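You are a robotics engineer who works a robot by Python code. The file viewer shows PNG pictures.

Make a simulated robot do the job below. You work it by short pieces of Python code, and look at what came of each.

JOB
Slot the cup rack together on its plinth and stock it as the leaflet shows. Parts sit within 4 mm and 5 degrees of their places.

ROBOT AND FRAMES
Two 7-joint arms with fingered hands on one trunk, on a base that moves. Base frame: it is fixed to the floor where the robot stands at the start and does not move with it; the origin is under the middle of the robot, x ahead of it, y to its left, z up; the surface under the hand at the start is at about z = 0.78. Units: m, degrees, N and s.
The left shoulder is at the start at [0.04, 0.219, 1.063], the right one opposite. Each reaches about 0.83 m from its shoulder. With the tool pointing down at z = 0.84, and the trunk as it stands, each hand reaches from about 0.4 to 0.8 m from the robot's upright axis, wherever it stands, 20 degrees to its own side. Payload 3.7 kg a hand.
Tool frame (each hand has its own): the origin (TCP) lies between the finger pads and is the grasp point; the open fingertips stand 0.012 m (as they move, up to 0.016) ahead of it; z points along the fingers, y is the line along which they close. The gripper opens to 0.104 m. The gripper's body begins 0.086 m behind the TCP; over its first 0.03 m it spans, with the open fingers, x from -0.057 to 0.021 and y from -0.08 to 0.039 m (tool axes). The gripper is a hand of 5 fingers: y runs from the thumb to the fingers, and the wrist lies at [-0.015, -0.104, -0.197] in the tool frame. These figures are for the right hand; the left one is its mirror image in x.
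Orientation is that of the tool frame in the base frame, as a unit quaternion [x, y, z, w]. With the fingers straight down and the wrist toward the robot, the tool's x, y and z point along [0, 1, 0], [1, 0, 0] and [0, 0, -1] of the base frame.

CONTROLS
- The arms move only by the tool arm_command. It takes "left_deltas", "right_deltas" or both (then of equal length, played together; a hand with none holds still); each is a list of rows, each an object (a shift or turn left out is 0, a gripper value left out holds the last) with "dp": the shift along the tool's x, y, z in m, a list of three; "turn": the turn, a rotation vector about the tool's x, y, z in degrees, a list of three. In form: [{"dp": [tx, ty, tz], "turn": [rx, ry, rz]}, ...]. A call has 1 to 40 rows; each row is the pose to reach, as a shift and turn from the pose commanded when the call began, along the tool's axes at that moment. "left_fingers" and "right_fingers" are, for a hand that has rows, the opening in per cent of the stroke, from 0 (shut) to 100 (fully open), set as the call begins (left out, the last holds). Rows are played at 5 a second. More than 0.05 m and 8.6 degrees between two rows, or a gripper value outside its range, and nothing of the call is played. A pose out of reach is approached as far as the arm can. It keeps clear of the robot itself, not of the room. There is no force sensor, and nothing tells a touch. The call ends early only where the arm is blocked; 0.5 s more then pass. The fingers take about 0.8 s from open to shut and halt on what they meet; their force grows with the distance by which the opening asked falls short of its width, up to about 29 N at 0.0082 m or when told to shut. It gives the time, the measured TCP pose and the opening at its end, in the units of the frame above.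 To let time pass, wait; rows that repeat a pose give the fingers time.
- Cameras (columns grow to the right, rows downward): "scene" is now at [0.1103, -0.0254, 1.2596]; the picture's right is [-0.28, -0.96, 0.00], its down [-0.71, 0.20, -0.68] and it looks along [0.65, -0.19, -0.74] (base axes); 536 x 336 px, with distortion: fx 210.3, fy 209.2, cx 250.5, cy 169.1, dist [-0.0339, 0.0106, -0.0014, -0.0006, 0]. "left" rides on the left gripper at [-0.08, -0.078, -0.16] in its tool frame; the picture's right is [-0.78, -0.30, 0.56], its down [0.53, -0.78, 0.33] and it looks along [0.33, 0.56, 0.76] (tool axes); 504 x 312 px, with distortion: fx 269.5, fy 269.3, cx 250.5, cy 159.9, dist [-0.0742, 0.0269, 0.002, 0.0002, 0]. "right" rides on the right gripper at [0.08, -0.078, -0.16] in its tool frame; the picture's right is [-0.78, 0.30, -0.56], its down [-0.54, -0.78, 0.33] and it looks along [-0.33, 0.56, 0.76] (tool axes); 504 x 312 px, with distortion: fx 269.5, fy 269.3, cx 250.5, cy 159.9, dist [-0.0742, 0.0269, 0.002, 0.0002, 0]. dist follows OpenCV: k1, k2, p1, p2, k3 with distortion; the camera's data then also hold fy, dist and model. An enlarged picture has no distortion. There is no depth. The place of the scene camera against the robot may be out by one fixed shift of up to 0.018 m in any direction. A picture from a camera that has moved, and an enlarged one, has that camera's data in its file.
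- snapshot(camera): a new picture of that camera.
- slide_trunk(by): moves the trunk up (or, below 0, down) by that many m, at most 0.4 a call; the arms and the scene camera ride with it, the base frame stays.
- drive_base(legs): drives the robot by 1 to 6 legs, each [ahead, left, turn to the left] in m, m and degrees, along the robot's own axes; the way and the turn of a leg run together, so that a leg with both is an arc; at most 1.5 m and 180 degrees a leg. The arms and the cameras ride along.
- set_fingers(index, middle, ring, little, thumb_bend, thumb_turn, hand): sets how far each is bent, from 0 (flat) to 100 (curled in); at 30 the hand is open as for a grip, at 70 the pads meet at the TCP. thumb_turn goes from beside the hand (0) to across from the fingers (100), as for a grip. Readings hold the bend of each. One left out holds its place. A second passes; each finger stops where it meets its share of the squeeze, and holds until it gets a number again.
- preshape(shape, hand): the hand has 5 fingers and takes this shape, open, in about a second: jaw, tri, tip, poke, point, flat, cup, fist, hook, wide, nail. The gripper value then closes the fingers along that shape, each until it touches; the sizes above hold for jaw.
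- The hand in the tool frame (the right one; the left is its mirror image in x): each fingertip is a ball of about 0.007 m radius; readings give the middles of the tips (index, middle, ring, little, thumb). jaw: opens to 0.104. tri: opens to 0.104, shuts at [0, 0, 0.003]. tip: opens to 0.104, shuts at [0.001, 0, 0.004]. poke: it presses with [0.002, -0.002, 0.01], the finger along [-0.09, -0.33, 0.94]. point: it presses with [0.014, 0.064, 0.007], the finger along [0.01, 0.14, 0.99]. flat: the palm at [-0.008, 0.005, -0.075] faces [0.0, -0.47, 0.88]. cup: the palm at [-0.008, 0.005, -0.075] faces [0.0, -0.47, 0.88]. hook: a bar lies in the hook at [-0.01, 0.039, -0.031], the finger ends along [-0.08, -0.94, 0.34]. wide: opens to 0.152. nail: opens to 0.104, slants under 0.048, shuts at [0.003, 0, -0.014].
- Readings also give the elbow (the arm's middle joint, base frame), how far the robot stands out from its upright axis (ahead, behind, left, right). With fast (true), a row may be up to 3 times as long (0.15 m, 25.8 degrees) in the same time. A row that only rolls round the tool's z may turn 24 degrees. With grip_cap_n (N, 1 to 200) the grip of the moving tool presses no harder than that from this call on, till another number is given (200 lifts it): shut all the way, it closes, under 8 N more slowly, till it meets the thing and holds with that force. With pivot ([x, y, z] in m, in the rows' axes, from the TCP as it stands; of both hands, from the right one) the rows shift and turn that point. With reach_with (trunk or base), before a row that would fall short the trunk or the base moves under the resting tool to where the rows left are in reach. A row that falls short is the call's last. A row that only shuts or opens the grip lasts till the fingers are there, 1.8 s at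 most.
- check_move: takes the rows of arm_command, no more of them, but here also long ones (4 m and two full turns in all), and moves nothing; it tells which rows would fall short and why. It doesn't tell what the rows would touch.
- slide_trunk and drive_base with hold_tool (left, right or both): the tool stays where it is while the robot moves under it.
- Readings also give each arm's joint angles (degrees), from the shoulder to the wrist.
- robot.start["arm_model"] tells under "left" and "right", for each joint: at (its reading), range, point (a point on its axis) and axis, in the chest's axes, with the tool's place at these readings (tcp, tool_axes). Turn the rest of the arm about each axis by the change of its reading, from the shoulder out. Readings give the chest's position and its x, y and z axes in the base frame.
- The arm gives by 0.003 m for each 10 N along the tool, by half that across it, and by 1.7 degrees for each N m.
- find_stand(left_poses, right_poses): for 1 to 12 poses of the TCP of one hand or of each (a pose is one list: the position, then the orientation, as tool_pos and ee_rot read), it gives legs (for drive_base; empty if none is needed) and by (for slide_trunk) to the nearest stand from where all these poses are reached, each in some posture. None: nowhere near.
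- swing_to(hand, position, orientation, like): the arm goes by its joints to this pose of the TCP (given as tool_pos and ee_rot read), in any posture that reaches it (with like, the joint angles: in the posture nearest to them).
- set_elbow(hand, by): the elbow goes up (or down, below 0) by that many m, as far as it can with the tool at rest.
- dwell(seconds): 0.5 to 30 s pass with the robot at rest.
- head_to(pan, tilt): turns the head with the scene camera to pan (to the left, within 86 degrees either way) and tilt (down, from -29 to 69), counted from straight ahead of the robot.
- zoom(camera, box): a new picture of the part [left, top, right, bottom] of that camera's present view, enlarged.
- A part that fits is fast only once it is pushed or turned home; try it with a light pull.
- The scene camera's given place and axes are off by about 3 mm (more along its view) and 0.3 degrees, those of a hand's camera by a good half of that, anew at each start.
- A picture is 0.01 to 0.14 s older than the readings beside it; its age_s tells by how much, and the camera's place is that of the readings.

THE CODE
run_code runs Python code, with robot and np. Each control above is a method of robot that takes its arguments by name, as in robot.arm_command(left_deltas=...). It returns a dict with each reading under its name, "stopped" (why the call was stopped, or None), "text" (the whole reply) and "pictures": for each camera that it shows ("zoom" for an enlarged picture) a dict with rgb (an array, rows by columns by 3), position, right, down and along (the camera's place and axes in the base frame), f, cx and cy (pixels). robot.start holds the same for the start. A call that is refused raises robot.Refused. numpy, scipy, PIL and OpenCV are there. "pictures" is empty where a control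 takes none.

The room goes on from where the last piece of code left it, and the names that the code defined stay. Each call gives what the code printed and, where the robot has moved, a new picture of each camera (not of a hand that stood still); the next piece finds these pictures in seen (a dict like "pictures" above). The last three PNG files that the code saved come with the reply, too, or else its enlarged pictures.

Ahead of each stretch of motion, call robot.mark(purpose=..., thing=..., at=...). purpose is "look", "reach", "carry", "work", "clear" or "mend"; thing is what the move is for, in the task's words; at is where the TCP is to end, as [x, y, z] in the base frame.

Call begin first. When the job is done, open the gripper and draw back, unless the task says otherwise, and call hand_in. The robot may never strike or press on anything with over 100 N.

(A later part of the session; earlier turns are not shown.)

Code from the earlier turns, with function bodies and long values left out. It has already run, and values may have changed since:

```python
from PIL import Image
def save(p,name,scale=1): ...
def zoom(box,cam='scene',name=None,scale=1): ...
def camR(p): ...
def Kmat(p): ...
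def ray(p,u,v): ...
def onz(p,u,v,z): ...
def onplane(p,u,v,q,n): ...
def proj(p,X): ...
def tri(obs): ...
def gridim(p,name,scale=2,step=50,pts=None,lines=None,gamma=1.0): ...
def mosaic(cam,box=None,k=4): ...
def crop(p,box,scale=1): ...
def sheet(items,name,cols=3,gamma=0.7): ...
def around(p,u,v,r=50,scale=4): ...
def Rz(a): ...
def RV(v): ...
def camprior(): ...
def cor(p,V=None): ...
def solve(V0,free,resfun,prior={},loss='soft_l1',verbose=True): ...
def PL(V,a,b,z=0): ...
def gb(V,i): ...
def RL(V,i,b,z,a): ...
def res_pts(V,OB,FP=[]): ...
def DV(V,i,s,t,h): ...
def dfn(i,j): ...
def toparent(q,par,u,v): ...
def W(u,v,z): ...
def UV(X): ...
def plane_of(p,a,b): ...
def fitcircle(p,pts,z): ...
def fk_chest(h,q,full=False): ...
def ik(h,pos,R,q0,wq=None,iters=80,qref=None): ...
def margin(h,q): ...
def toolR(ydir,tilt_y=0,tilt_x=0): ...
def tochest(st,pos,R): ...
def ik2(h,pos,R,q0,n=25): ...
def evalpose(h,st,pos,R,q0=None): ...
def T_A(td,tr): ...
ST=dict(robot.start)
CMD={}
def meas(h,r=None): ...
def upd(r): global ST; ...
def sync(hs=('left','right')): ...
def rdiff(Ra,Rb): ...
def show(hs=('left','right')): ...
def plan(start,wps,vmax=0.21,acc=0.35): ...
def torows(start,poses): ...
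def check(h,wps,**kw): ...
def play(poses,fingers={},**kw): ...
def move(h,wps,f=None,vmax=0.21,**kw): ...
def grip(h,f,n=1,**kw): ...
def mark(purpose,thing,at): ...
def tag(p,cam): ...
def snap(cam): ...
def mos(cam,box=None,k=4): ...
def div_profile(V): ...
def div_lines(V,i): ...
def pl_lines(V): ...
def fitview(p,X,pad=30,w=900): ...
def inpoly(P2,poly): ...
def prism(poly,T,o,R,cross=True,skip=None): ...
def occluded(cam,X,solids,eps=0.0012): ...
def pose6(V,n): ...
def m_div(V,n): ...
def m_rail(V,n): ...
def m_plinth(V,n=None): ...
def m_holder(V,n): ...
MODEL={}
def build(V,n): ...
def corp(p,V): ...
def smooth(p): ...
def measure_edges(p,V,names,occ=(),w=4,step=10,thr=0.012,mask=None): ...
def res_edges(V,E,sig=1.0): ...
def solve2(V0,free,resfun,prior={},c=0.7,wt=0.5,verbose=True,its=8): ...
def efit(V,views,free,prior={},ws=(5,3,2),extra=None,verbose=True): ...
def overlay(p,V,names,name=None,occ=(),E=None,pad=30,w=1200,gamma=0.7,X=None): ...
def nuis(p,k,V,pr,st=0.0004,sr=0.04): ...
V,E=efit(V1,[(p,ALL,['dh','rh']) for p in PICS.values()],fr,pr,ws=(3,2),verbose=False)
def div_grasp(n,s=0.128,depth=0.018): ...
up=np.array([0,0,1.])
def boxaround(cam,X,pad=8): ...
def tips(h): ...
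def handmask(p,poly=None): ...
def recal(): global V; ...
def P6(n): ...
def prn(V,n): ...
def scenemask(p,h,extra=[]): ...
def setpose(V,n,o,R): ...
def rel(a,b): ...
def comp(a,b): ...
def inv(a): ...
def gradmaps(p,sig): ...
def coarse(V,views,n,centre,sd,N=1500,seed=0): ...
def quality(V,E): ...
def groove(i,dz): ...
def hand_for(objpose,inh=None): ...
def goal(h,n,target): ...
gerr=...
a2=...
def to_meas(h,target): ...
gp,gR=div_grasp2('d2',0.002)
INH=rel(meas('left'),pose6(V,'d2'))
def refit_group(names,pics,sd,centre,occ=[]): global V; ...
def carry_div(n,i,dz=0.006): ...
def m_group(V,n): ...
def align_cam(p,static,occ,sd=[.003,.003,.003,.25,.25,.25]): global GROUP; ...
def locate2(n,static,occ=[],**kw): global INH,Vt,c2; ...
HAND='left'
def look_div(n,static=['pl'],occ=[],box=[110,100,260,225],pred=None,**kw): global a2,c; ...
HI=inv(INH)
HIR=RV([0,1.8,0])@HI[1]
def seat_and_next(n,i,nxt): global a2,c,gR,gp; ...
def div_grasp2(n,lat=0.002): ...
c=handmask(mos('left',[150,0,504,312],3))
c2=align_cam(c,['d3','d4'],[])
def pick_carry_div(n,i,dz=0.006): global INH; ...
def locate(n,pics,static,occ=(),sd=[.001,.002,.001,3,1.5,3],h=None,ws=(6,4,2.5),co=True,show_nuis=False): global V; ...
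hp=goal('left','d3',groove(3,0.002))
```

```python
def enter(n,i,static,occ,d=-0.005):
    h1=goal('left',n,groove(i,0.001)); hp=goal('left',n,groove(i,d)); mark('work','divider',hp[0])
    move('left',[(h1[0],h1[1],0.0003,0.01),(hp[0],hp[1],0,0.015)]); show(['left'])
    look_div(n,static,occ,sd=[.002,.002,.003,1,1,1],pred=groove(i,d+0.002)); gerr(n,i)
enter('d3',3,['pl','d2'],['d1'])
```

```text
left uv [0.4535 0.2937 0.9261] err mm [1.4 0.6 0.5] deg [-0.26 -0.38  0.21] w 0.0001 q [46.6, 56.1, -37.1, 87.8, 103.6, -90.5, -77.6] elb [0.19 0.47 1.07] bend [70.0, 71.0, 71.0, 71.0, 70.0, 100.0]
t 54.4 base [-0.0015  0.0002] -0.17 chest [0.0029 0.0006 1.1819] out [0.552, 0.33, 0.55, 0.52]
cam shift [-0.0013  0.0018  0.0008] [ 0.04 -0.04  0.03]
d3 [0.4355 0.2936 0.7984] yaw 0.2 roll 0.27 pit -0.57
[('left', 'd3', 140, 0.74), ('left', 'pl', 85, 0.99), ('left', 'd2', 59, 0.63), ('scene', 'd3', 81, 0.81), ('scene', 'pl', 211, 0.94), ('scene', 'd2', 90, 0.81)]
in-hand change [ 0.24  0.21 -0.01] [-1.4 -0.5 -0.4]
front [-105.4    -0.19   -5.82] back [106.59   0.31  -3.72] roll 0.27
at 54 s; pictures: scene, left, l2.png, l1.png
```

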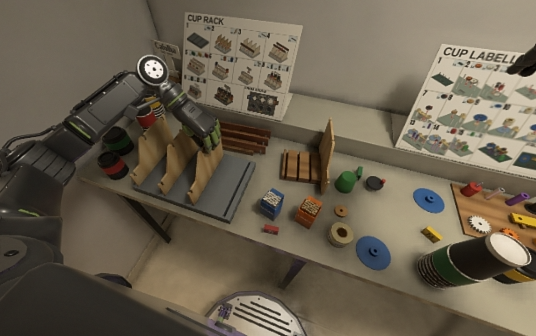

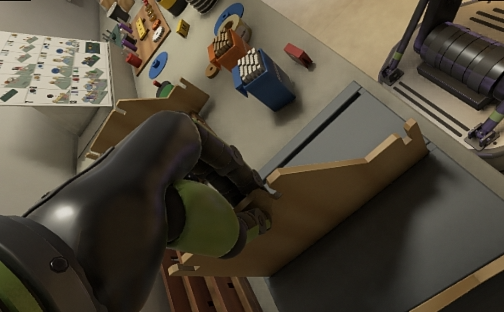

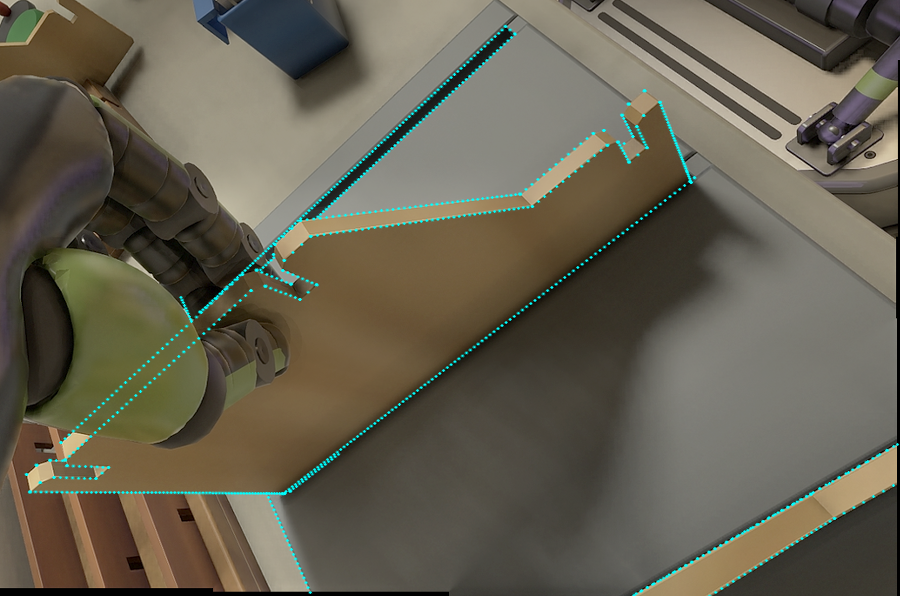

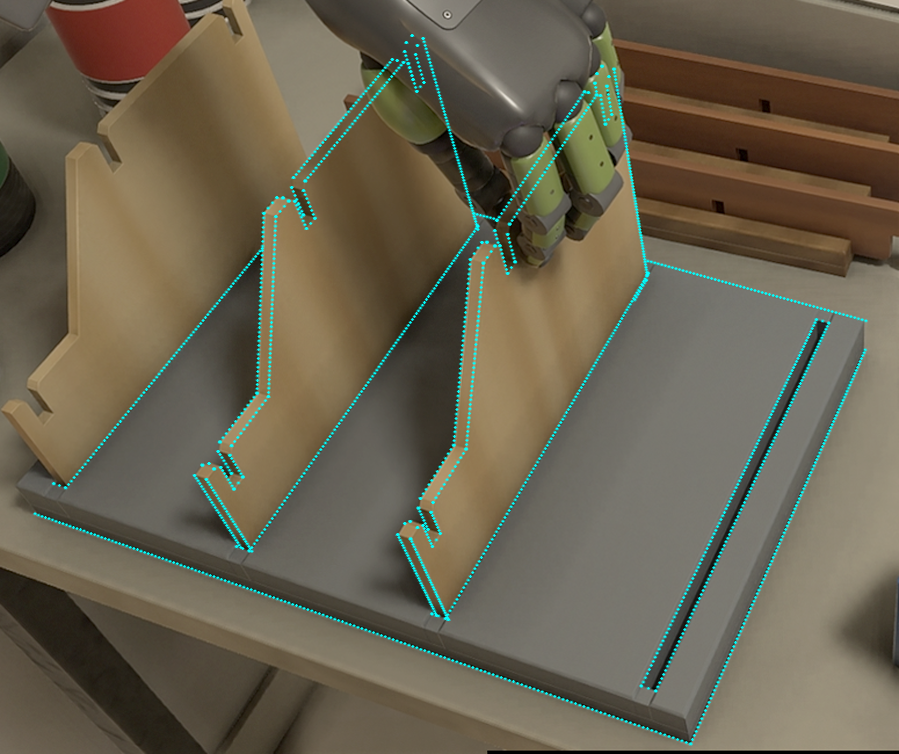

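```python
HI=inv(INH); HIR=RV(rdiff(HI[1],HIR)*0.5)@HIR; print(HIR.round(3))
seat_and_next('d3',3,'d4')
c=handmask(mos('left',[150,0,504,312],3)); a2=scenemask(mos('scene',[265,100,350,200],5),'left')
old={'d4':pose6(V,'d4')}; Vt=refit_group(['d4'],[c,a2],[.004,.004,.0003,.3,.2,3],old['d4'][0]+up*0.05)
overlay(c,Vt,['d4'],'l2.png',w=600);overlay(a2,Vt,['d4'],'l1.png',w=600); Image.new('RGB',(8,8)).save('l0.png')
```

```text
[[ 0.981 -0.179  0.079]
 [-0.171 -0.981 -0.093]
 [ 0.095  0.078 -0.992]]
left uv [0.454  0.295  0.9147] err mm [1.2 1.4 0.5] deg [-0.26 -0.4   0.19] w 0.0001 q [45.9, 55.5, -37.4, 86.3, 103.2, -90.2, -78.9] elb [0.19 0.47 1.06] bend [70.0, 71.0, 71.0, 71.0, 70.0, 100.0]
t 55.3 base [-0.0015  0.0002] -0.17 chest [ 0.0022 -0.0001  1.1815] out [0.551, 0.33, 0.547, 0.52]
cam shift [-0.0013  0.0018  0.0008] [ 0.09 -0.02  0.02]
d3 [0.4356 0.2935 0.7886] yaw 0.15 roll -0.12 pit -0.19
[('left', 'd3', 130, 0.71), ('left', 'pl', 80, 0.92), ('left', 'd2', 61, 0.62), ('scene', 'd3', 70, 0.79), ('scene', 'pl', 212, 0.98), ('scene', 'd2', 91, 0.8)]
in-hand change [-0.08  0.19 -0.11] [ 1.   0.6 -1.4]
front [-105.32   -0.14  -14.89] back [106.68   0.17 -14.17] roll -0.12
left uv [ 0.6267 -0.0377  0.9441] err mm [-0.5  0.9 -0.6] deg [-0.1  -0.12 -0.22] w 0.0226 q [74.9, -1.0, -49.2, 33.1, 82.9, -74.9, -68.6] elb [0.35 0.2  1.11] bend [62.0, 62.0, 62.0, 62.0, 61.0, 100.0]
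t 60.7 base [-0.0015  0.0002] -0.17 chest [ 0.0037 -0.0017  1.1812] out [0.681, 0.33, 0.282, 0.522]
[('left', 'd4', 160, 0.94), ('scene', 'd4', 80, 0.96)]
d4 [ 0.6076 -0.0443  0.7866] yaw 10.6 roll 0.01 pit -0.01
at 61 s; pictures: scene, left, l2.png, l1.png, l0.png
```

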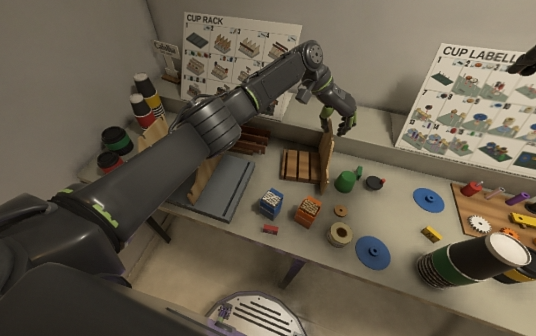

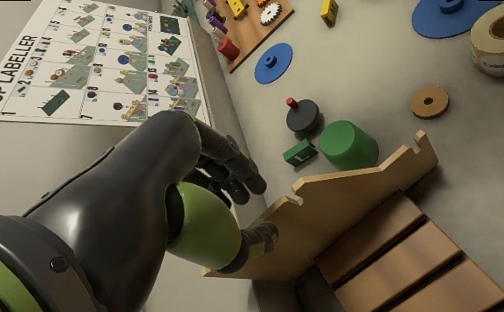

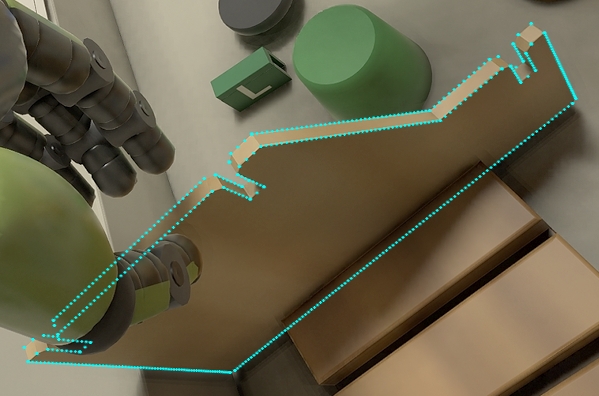

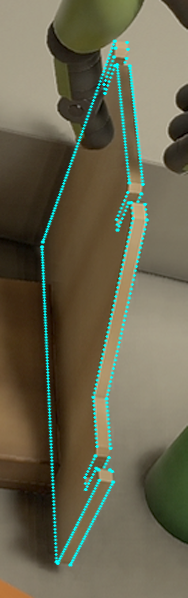

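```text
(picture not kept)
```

```python
GC1=mos('left',[260,110,344,190],6)
pick_carry_div('d4',4)
look_div('d4',['pl','d3'],['d2']); gerr('d4',4)
```

```text
left uv [ 0.6284 -0.0375  0.9188] err mm [1.  2.1 3.6] deg [-0.16 -0.32 -0.11] w 0.0131 q [73.4, -1.7, -51.7, 29.8, 85.1, -71.5, -71.7] elb [0.35 0.19 1.11] bend [68.0, 68.0, 68.0, 68.0, 65.0, 100.0]
t 62.0 base [-0.0015  0.0002] -0.17 chest [ 0.0027 -0.0022  1.1835] out [0.684, 0.328, 0.281, 0.523]
left uv [ 0.6273 -0.0373  0.9169] err mm [-0.1  2.3  1.7] deg [-0.27 -0.34 -0.11] w 0.0073 q [73.2, -1.6, -51.7, 30.3, 85.0, -71.5, -71.6] elb [0.34 0.19 1.11] bend [68.0, 70.0, 70.0, 70.0, 68.0, 100.0]
t 62.9 base [-0.0015  0.0002] -0.17 chest [ 0.0028 -0.0022  1.1835] out [0.684, 0.328, 0.281, 0.523]
[[-0.0049, 0.0113, 0.0039], [0.0119, 0.009, 0.0021], [0.0279, 0.0079, 0.0017], [0.0417, 0.009, -0.0123], [-0.001, -0.0041, 0.0]]
left uv [0.4563 0.1975 0.936 ] err mm [1.2 2.4 0.3] deg [-0.36 -0.06 -0.19] w 0.0059 q [51.1, 49.3, -44.0, 94.3, 102.5, -83.5, -67.4] elb [0.22 0.45 1.06] bend [68.0, 70.0, 70.0, 70.0, 68.0, 100.0]
t 67.2 base [-0.0015  0.0002] -0.17 chest [0.0024 0.0011 1.1827] out [0.552, 0.33, 0.529, 0.52]
cam shift [-0.001   0.0021  0.0073] [-0.14 -0.05 -0.22]
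d4 [0.435  0.1984 0.8088] yaw 1.39 roll 3.29 pit -0.68
[('left', 'd4', 182, 0.7), ('left', 'pl', 10, 0.4), ('left', 'd3', 66, 1.0), ('scene', 'd4', 95, 0.83), ('scene', 'pl', 199, 0.96), ('scene', 'd3', 88, 0.84)]
in-hand change [ 3.83  0.03 -1.16] [-2.1 -3.2  0.3]
front [-106.04    2.71    4.32] back [105.89   7.55   6.83] roll 3.29
at 67 s; pictures: scene, left, l2.png, l1.png
```

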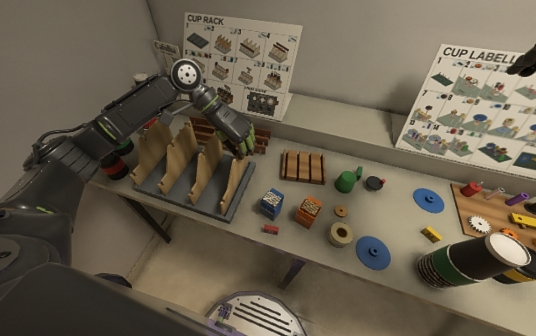

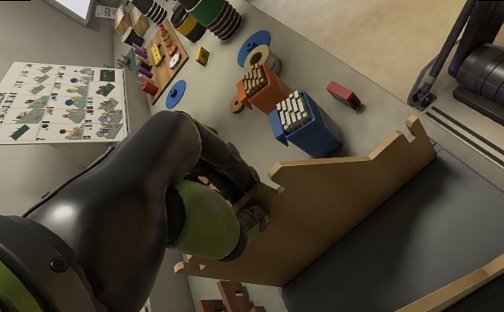

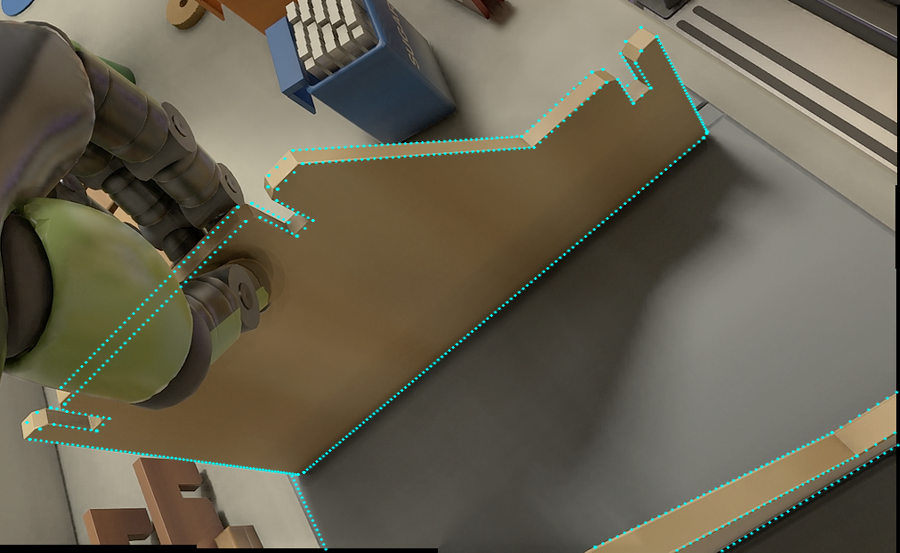

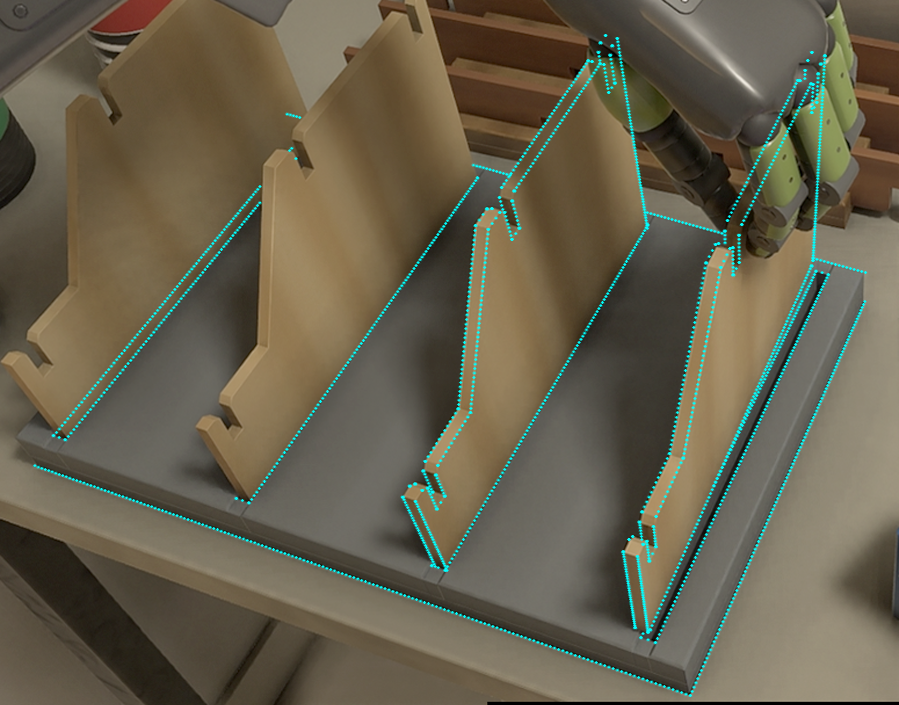

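```python
def m_plf(V,n=None):
    o=np.array([V['px'],V['py'],V['pz']]);R=Rz(V['pyaw']);D,L=V['D']/2,V['L']/2
    return dict(A=np.array([(-D,L,V['gz'])])@R.T+o,B=np.array([(-D,-L,V['gz'])])@R.T+o,solid=[])
MODEL['plf']=m_plf
def shifted(p,d):
    q=dict(cor(p)); q['position']=q['position']+W(*d); q.pop('id',None); return q
def locate3(n,staticL,staticS,occ=(),sd=[.002,.002,.002,1.5,1,1.5],co=True,d=(-.0012,.0018,.0003),ws=(7,4,2.5)):
    global V,Vt,c2,INH
    c2=shifted(c,d); Vt=dict(V); pr2={}; f2=nuis(c2,'t0',Vt,pr2,0.001,0.08)+nuis(a2,'t1',Vt,pr2,0.0006,0.06)
    for s in set(staticL)|set(staticS):
        if s not in('pl','plf'):
            f2+=P6(s); pr2.update({s+k:(V[s+k],0.0003) for k in 'xyz'}); pr2.update({s+'yaw':(V[s+'yaw'],0.1),s+'roll':(V[s+'roll'],0.2),s+'pit':(V[s+'pit'],0.05)})
    views=[(c2,[n]+list(staticL),[k for k in occ if k not in staticL]),(a2,[n]+list(staticS),[k for k in occ if k not in staticS])]
    if co: Vt=coarse(Vt,[(p,[n],nm[1:]+oc) for p,nm,oc in views],n,meas(HAND)[0],sd)
    Vt,E=efit(Vt,views,f2+P6(n),pr2,ws=ws,verbose=False)
    setpose(V,n,*pose6(Vt,n)); prn(V,n); print(quality(Vt,E)); print('cam',UV(corp(c2,Vt)['position']-cor(c)['position']).round(4))
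    I2=rel(meas(HAND),pose6(V,n)); print('in-hand change',rdiff(I2[1],INH[1]).round(2),((I2[0]-INH[0])*1000).round(1)); INH=I2
    overlay(c2,Vt,views[0][1],'l2.png',views[0][2],w=900);overlay(a2,Vt,views[1][1],'l1.png',views[1][2],w=900)
locate3('d4',['pl','plf','d3','r1','r2'],['pl','d1','d2','d3'],['rh']); gerr('d4',4)
```

```text
d4 [0.4356 0.1992 0.8055] yaw 1.38 roll 3.41 pit -0.54
[('left', 'd4', 182, 0.92), ('left', 'pl', 11, 1.0), ('left', 'd3', 66, 0.92), ('left', 'r1', 25, 0.8), ('left', 'r2', 17, 0.88), ('scene', 'd4', 96, 0.8), ('scene', 'pl', 197, 0.88), ('scene', 'd1', 116, 0.91), ('scene', 'd2', 145, 0.86), ('scene', 'd3', 88, 0.78)]
cam [-0.0007  0.0011  0.0001]
in-hand change [ 0.1  -0.16 -0.  ] [ 0.2 -1.2  3.2]
front [-105.37    3.53    1.35] back [106.56   8.36   3.36] roll 3.41
at 67 s; pictures: l2.png, l1.png
```

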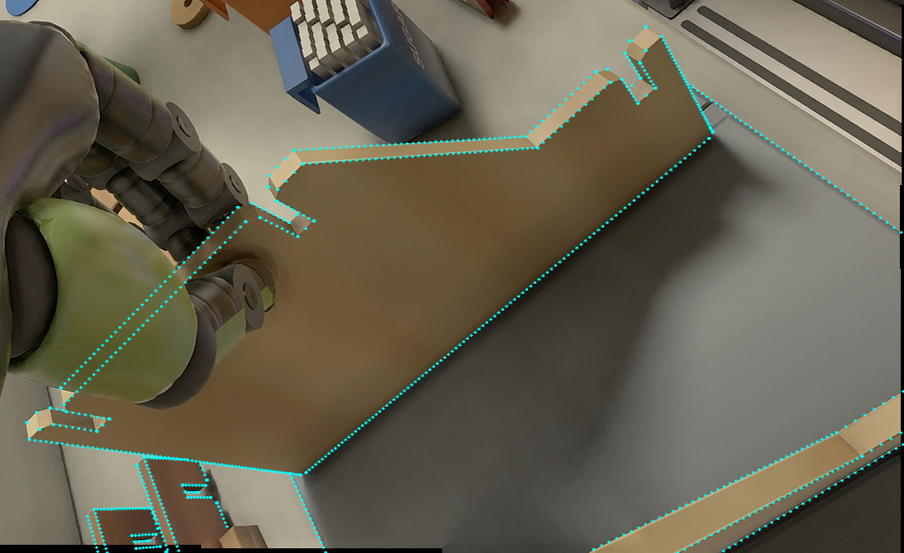

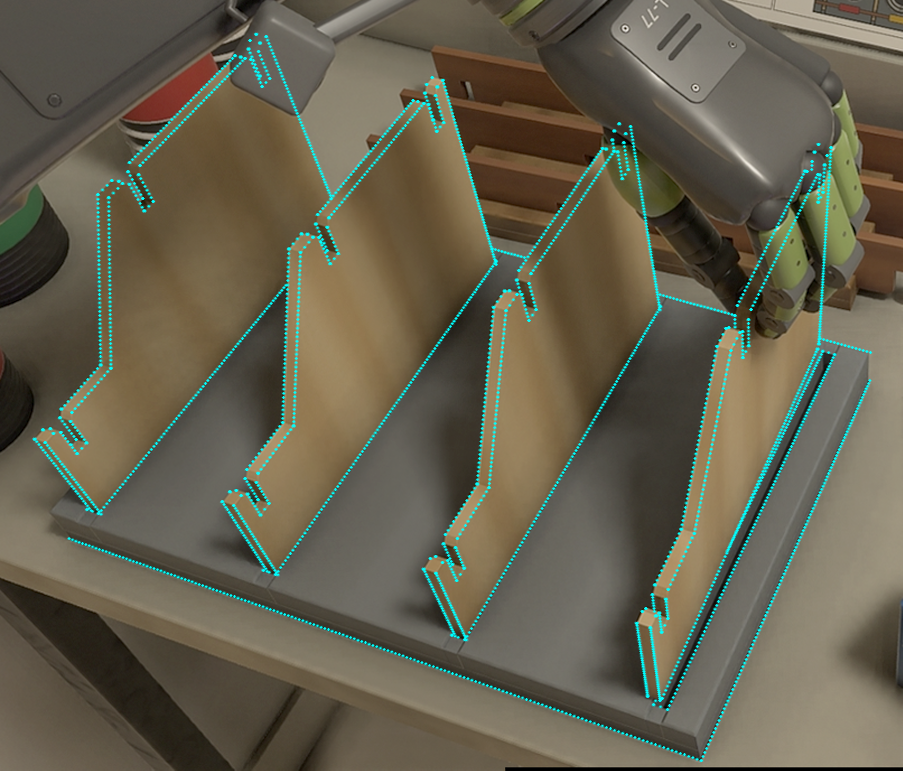

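```python
def look4(pred,**kw):
    global c,a2
    setpose(V,'d4',*pred); c=handmask(mos('left',[150,60,504,312],3)); a2=scenemask(mos('scene',[125,110,270,225],6),'left')
    locate3('d4',['pl','plf','d3','r1','r2'],['pl','d1','d2','d3'],['rh'],**kw); gerr('d4',4)
hp=goal('left','d4',groove(4,0.0022))
mark('carry','divider',hp[0]); move('left',[(hp[0],hp[1],0,0.04)]); show(['left'])
look4(groove(4,0.002))
```

```text
left uv [0.4567 0.1977 0.9342] err mm [ 1.1  1.3 -1. ] deg [ 0.19 -0.17  0.02] w 0.0069 q [50.0, 49.2, -42.8, 92.3, 105.3, -83.9, -70.8] elb [0.22 0.45 1.06] bend [69.0, 70.0, 70.0, 70.0, 68.0, 100.0]
t 68.5 base [-0.0015  0.0002] -0.17 chest [0.0024 0.0011 1.1827] out [0.552, 0.33, 0.529, 0.52]
d4 [0.4357 0.1948 0.805 ] yaw -2.62 roll 0.01 pit -0.15
[('left', 'd4', 183, 0.85), ('left', 'pl', 25, 0.88), ('left', 'd3', 72, 0.92), ('left', 'r1', 25, 0.96), ('left', 'r2', 10, 1.0), ('scene', 'd4', 106, 0.83), ('scene', 'pl', 174, 0.94), ('scene', 'd1', 111, 0.93), ('scene', 'd2', 139, 0.86), ('scene', 'd3', 87, 0.76)]
cam [-0.0007  0.0006 -0.    ]
in-hand change [-0.81 -0.25  2.82] [ 0.4 -1.4 -1.2]
front [-105.23    6.53    1.54] back [106.54  -3.38   2.09] roll 0.01
at 68 s; pictures: scene, left, l2.png, l1.png
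```

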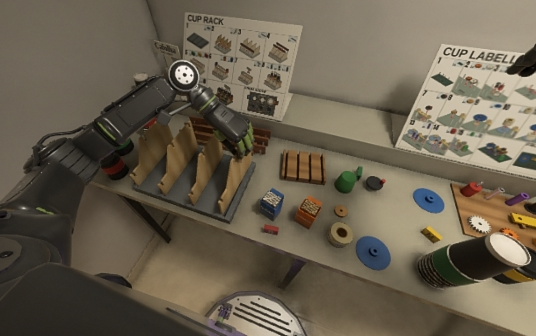

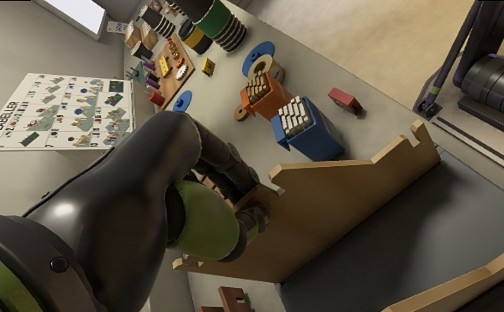

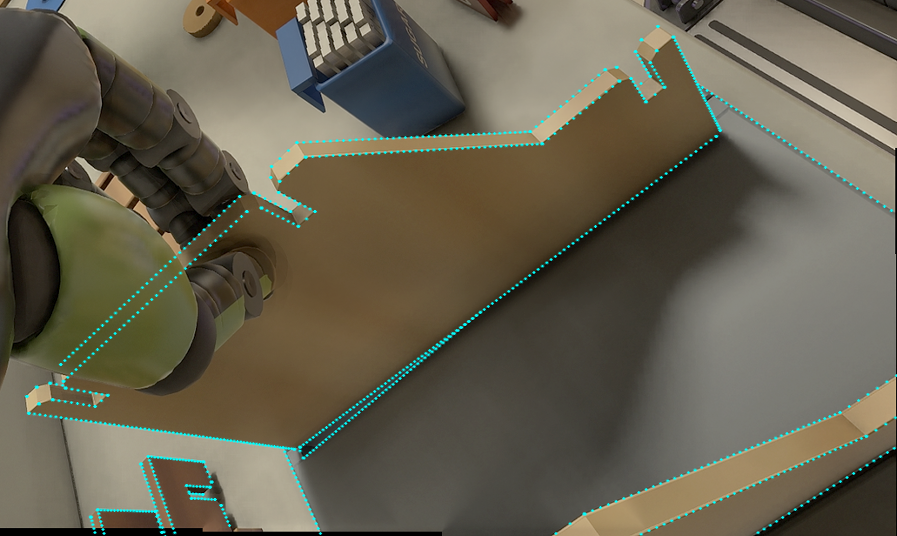

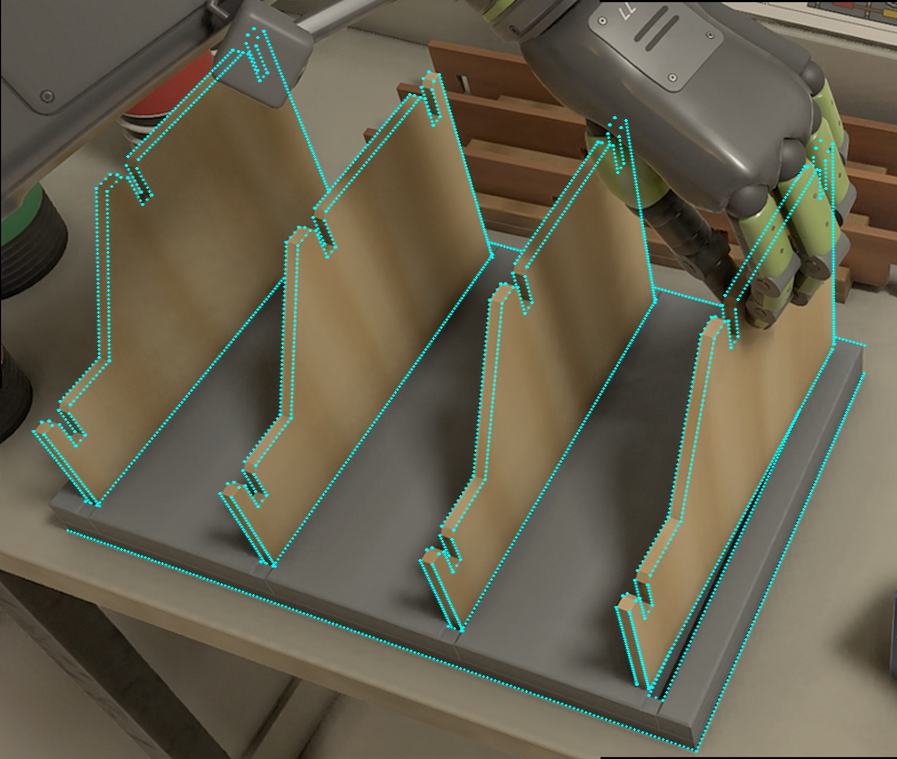

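```python
hp=goal('left','d4',groove(4,0.002))
move('left',[(hp[0],hp[1],0,0.04)]); show(['left']); print(ST['left_fingertips'])
look4(groove(4,0.002))
```

```text
left uv [0.4559 0.1959 0.9362] err mm [0.7 0.1 0.9] deg [ 0.01 -0.26 -0.3 ] w 0.0069 q [49.1, 50.0, -42.3, 93.6, 104.9, -81.8, -68.7] elb [0.21 0.45 1.05] bend [69.0, 70.0, 70.0, 70.0, 68.0, 100.0]
t 69.2 base [-0.0015  0.0002] -0.17 chest [0.0023 0.001  1.1827] out [0.552, 0.33, 0.532, 0.52]
[[-0.0041, 0.0098, 0.0034], [0.0101, 0.0088, 0.0017], [0.0285, 0.0065, 0.0011], [0.0422, 0.0084, -0.0118], [0.0, -0.0049, 0.001]]
d4 [0.4365 0.1921 0.8051] yaw -0.17 roll -0.39 pit -0.47
[('left', 'd4', 183, 0.87), ('left', 'pl', 40, 0.9), ('left', 'd3', 57, 0.84), ('left', 'r1', 27, 0.89), ('left', 'r2', 13, 1.0), ('scene', 'd4', 104, 0.85), ('scene', 'pl', 175, 0.97), ('scene', 'd1', 116, 0.87), ('scene', 'd2', 131, 0.85), ('scene', 'd3', 86, 0.77)]
cam [-0.0009  0.0009 -0.    ]
in-hand change [-0.14  0.41 -0.05] [ 1.3 -0.8  1.9]
front [-104.56   -0.76    1.08] back [107.43  -1.62   2.83] roll -0.39
at 69 s; pictures: scene, l2.png, l1.png
```

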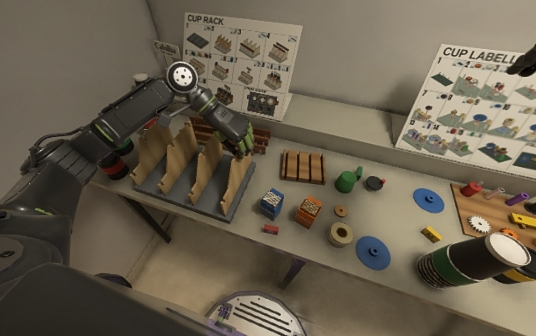

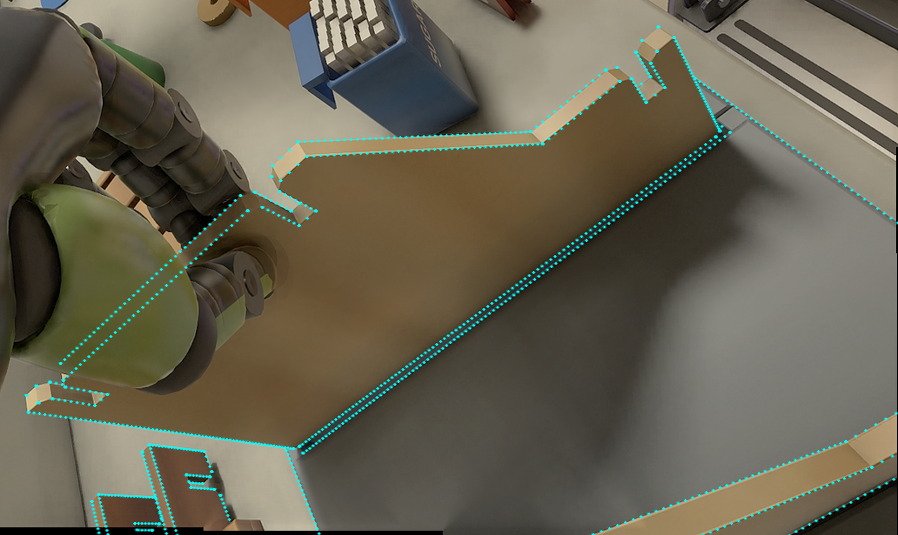

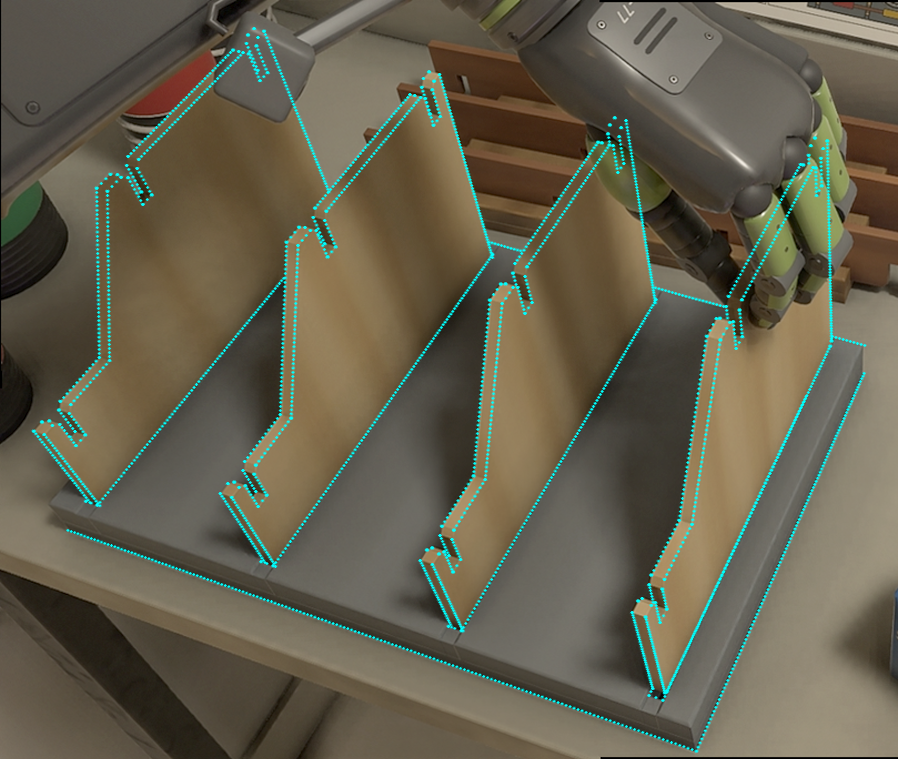

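```python
h1=goal('left','d4',groove(4,0.0012)); hp=goal('left','d4',groove(4,-0.005)); mark('work','divider',hp[0])
move('left',[(h1[0],h1[1],0.0003,0.01),(hp[0],hp[1],0,0.015)]); show(['left'])
look4(groove(4,-0.003),sd=[.002,.002,.003,1,1,1])
```

```text
left uv [0.4546 0.197  0.9327] err mm [-0.2  0.7  4.4] deg [-0.44 -0.34  0.14] w 0.0066 q [48.9, 50.0, -42.3, 93.6, 104.7, -81.6, -68.1] elb [0.21 0.45 1.05] bend [69.0, 70.0, 70.0, 70.0, 68.0, 100.0]
t 70.4 base [-0.0015  0.0002] -0.17 chest [0.0014 0.0001 1.1825] out [0.551, 0.33, 0.531, 0.521]
d4 [0.4342 0.1918 0.8045] yaw -1.35 roll -0.57 pit -0.48
[('left', 'd4', 183, 0.85), ('left', 'pl', 36, 0.83), ('left', 'd3', 50, 0.88), ('left', 'r1', 27, 0.93), ('left', 'r2', 15, 0.87), ('scene', 'd4', 105, 0.86), ('scene', 'pl', 160, 0.85), ('scene', 'd1', 116, 0.88), ('scene', 'd2', 131, 0.83), ('scene', 'd3', 85, 0.86)]
cam [-0.0008  0.001   0.0001]
in-hand change [-0.24  0.15  1.87] [ 0.3  1.3 -2.6]
front [-106.76    1.17    0.45] back [105.16  -4.06   2.23] roll -0.57
at 70 s; pictures: scene, l2.png, l1.png
```

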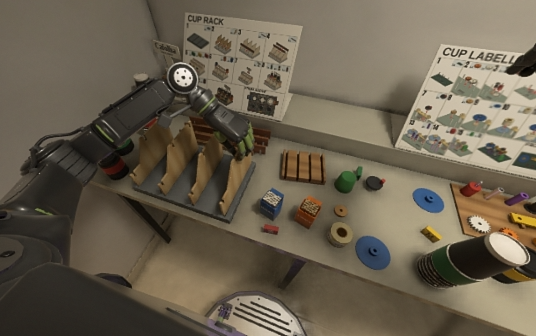

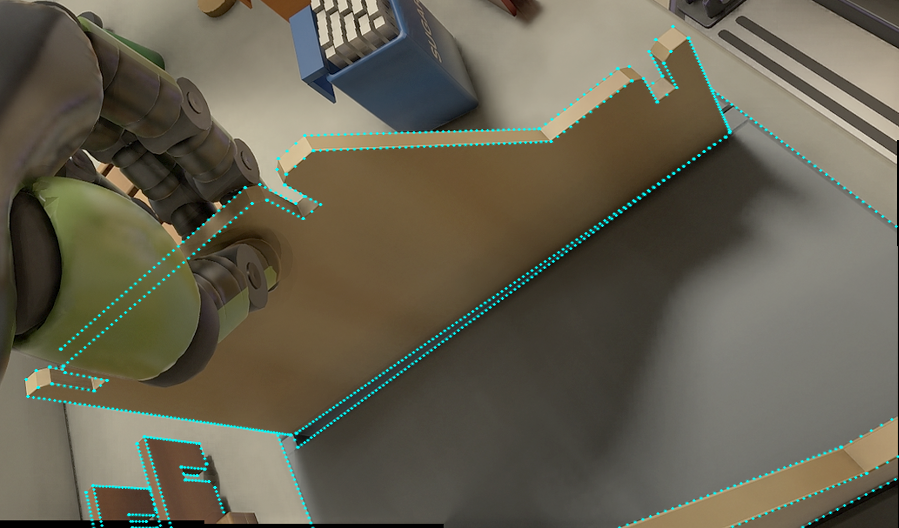

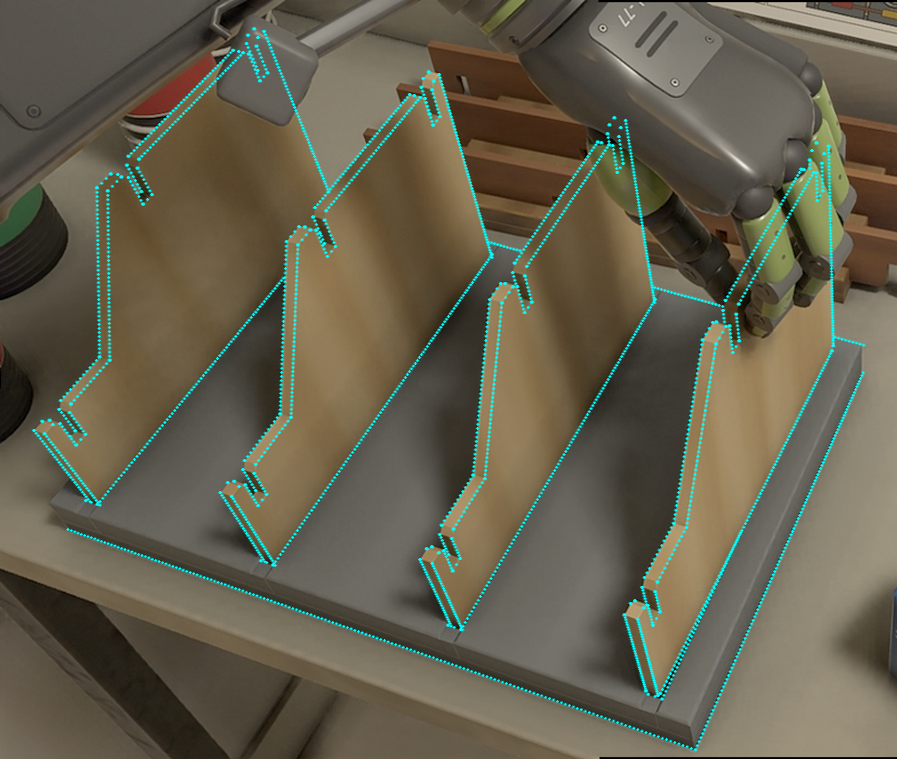

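```python
hp=goal('left','d4',groove(4,0.003)); hp=(hp[0]+up*0.0045,hp[1]); p0,R0_=CMD['left']
mark('mend','divider',hp[0])
move('left',[(p0+up*0.006,None,0.001,0.03),(hp[0],hp[1],0,0.02)]); show(['left'])
look4(groove(4,0.003),sd=[.002,.002,.002,1,1,1.5])
```

```text
left uv [0.4559 0.1974 0.9342] err mm [-0.6  0.5 -0.1] deg [-0.05 -0.29 -0.31] w 0.0066 q [49.5, 50.0, -42.7, 93.7, 103.9, -81.9, -66.3] elb [0.21 0.45 1.06] bend [69.0, 70.0, 70.0, 70.0, 68.0, 100.0]
t 71.4 base [-0.0015  0.0002] -0.17 chest [ 0.002  -0.0002  1.1829] out [0.551, 0.33, 0.532, 0.52]
d4 [0.4347 0.1918 0.8042] yaw -1.17 roll -1.73 pit -0.1
[('left', 'd4', 176, 0.8), ('left', 'pl', 39, 0.74), ('left', 'd3', 59, 0.92), ('left', 'r1', 23, 0.83), ('left', 'r2', 21, 0.95), ('scene', 'd4', 105, 0.85), ('scene', 'pl', 160, 0.85), ('scene', 'd1', 114, 0.91), ('scene', 'd2', 135, 0.84), ('scene', 'd3', 86, 0.76)]
cam [-0.0006  0.0006  0.0004]
in-hand change [-2.14  0.3   0.66] [0.3 2.  2.2]
front [-106.34    0.84    0.88] back [105.61  -3.72   1.26] roll -1.73
at 71 s; pictures: scene, l2.png, l1.png
```

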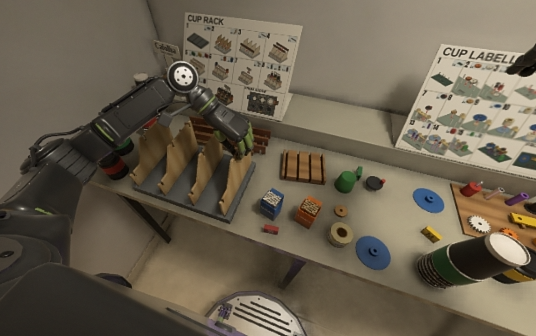

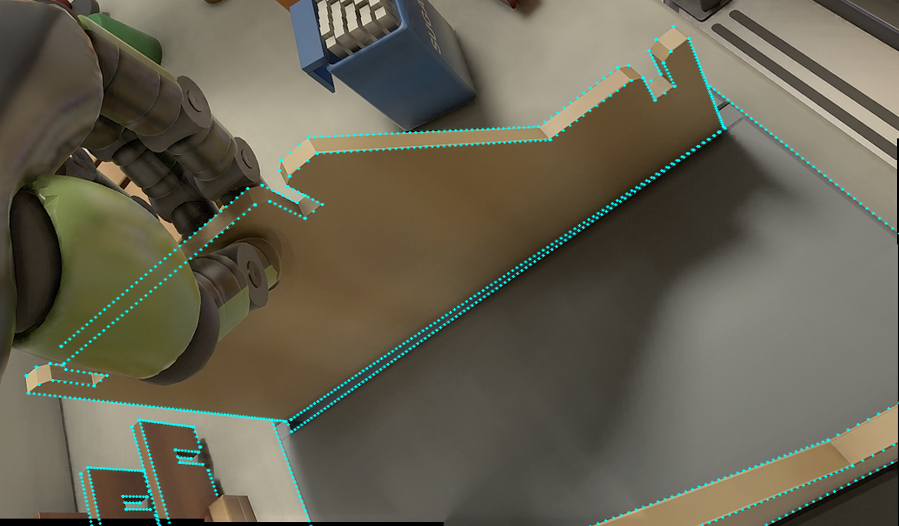

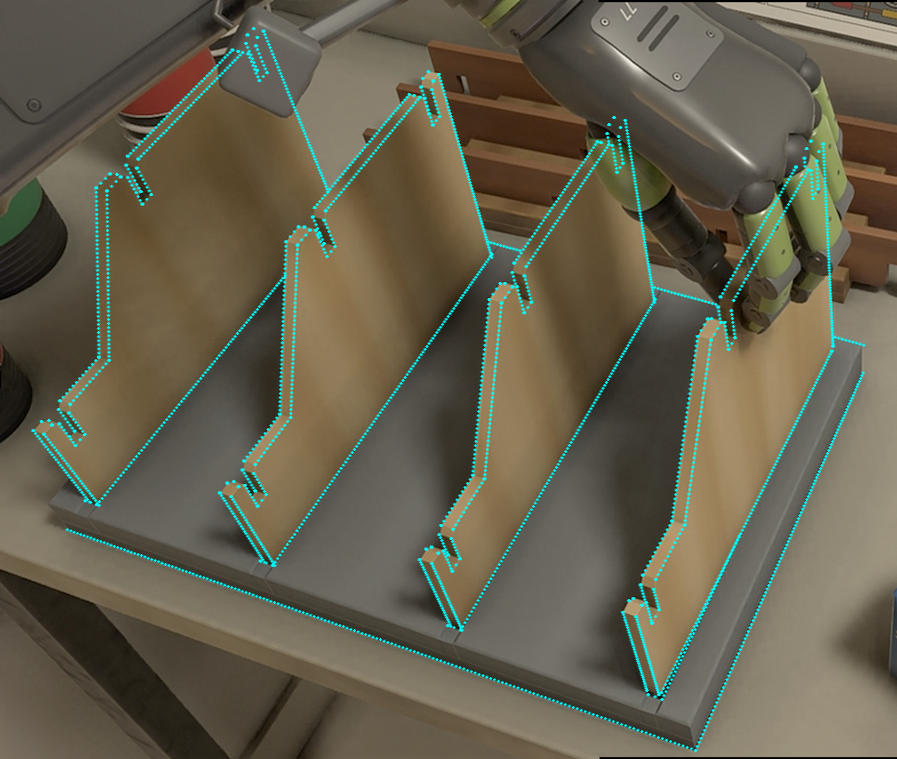

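```python
p0,R0_=CMD['left']
move('left',[(p0+up*0.0035,None,0,0.02)]); show(['left'])
look4(groove(4,0.004),sd=[.002,.003,.002,1.5,1,1.5])
```

```text
left uv [0.4565 0.1985 0.9367] err mm [ 0.   1.6 -1.1] deg [ 0.18 -0.26 -0.17] w 0.0066 q [49.8, 50.0, -42.7, 93.8, 103.8, -82.1, -66.0] elb [0.21 0.45 1.06] bend [69.0, 70.0, 70.0, 70.0, 68.0, 100.0]
t 72.1 base [-0.0015  0.0002] -0.17 chest [ 0.0022 -0.0011  1.1824] out [0.552, 0.33, 0.532, 0.52]
d4 [0.4356 0.1929 0.8058] yaw -0.93 roll -1.1 pit -0.07
[('left', 'd4', 176, 0.82), ('left', 'pl', 38, 0.76), ('left', 'd3', 58, 0.93), ('left', 'r1', 23, 0.87), ('left', 'r2', 22, 0.86), ('scene', 'd4', 105, 0.84), ('scene', 'pl', 173, 0.89), ('scene', 'd1', 111, 0.91), ('scene', 'd2', 135, 0.84), ('scene', 'd3', 87, 0.84)]
cam [-0.0018  0.0008  0.    ]
in-hand change [ 0.4  -0.02 -0.07] [0.3 0.3 1. ]
front [-105.45    1.52    2.47] back [106.52  -2.16   2.73] roll -1.1
at 72 s; pictures: scene, l2.png, l1.png
```

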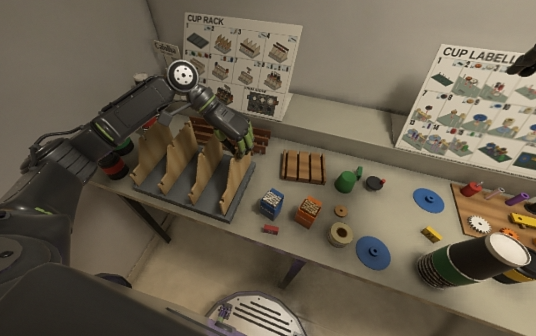

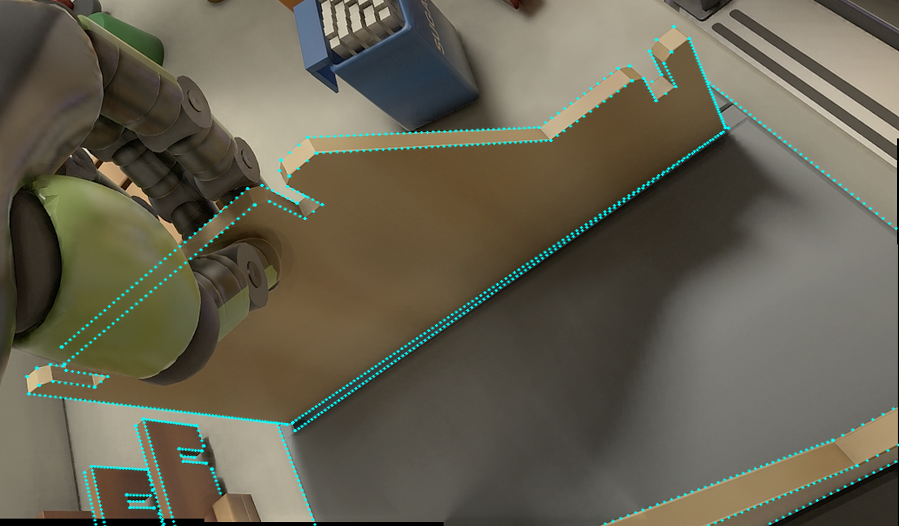

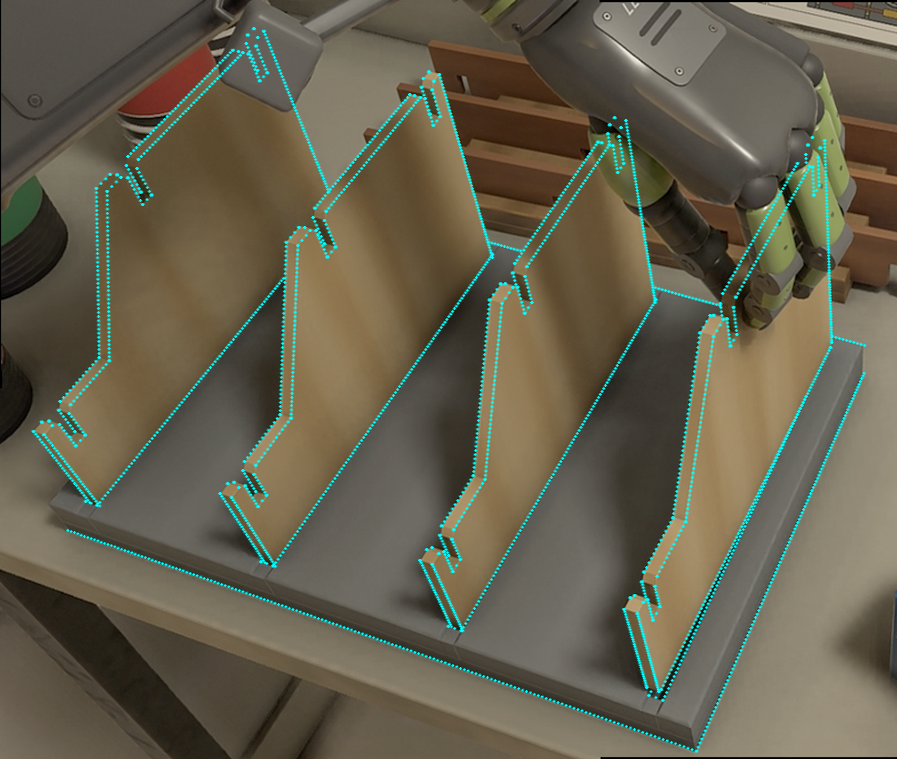

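```python
hp=goal('left','d4',groove(4,0.0026))
move('left',[(hp[0],hp[1],0,0.02)]); show(['left'])
look4(groove(4,0.0026),sd=[.001,.002,.001,1,.5,1])
```

```text
left uv [0.4573 0.1967 0.9374] err mm [ 1.3  1.6 -0.5] deg [-0.41  0.03 -0.22] w 0.0066 q [49.9, 50.0, -42.9, 94.5, 103.1, -81.6, -64.3] elb [0.21 0.45 1.06] bend [69.0, 70.0, 70.0, 70.0, 68.0, 100.0]
t 73.0 base [-0.0015  0.0002] -0.17 chest [ 0.0022 -0.0012  1.1824] out [0.552, 0.33, 0.532, 0.52]
d4 [0.4347 0.192  0.8065] yaw 0.07 roll -0.6 pit 0.28
[('left', 'd4', 176, 0.84), ('left', 'pl', 38, 0.11), ('left', 'd3', 48, 0.92), ('left', 'r1', 21, 0.81), ('left', 'r2', 23, 0.91), ('scene', 'd4', 103, 0.86), ('scene', 'pl', 178, 0.9), ('scene', 'd1', 115, 0.9), ('scene', 'd2', 138, 0.83), ('scene', 'd3', 86, 0.81)]
cam [-0.0004  0.0013 -0.0003]
in-hand change [ 0.    0.01 -0.05] [-1. -0.  0.]
front [-106.38   -1.22    3.81] back [105.62  -1.22   2.78] roll -0.6
at 73 s; pictures: scene, l2.png, l1.png
```

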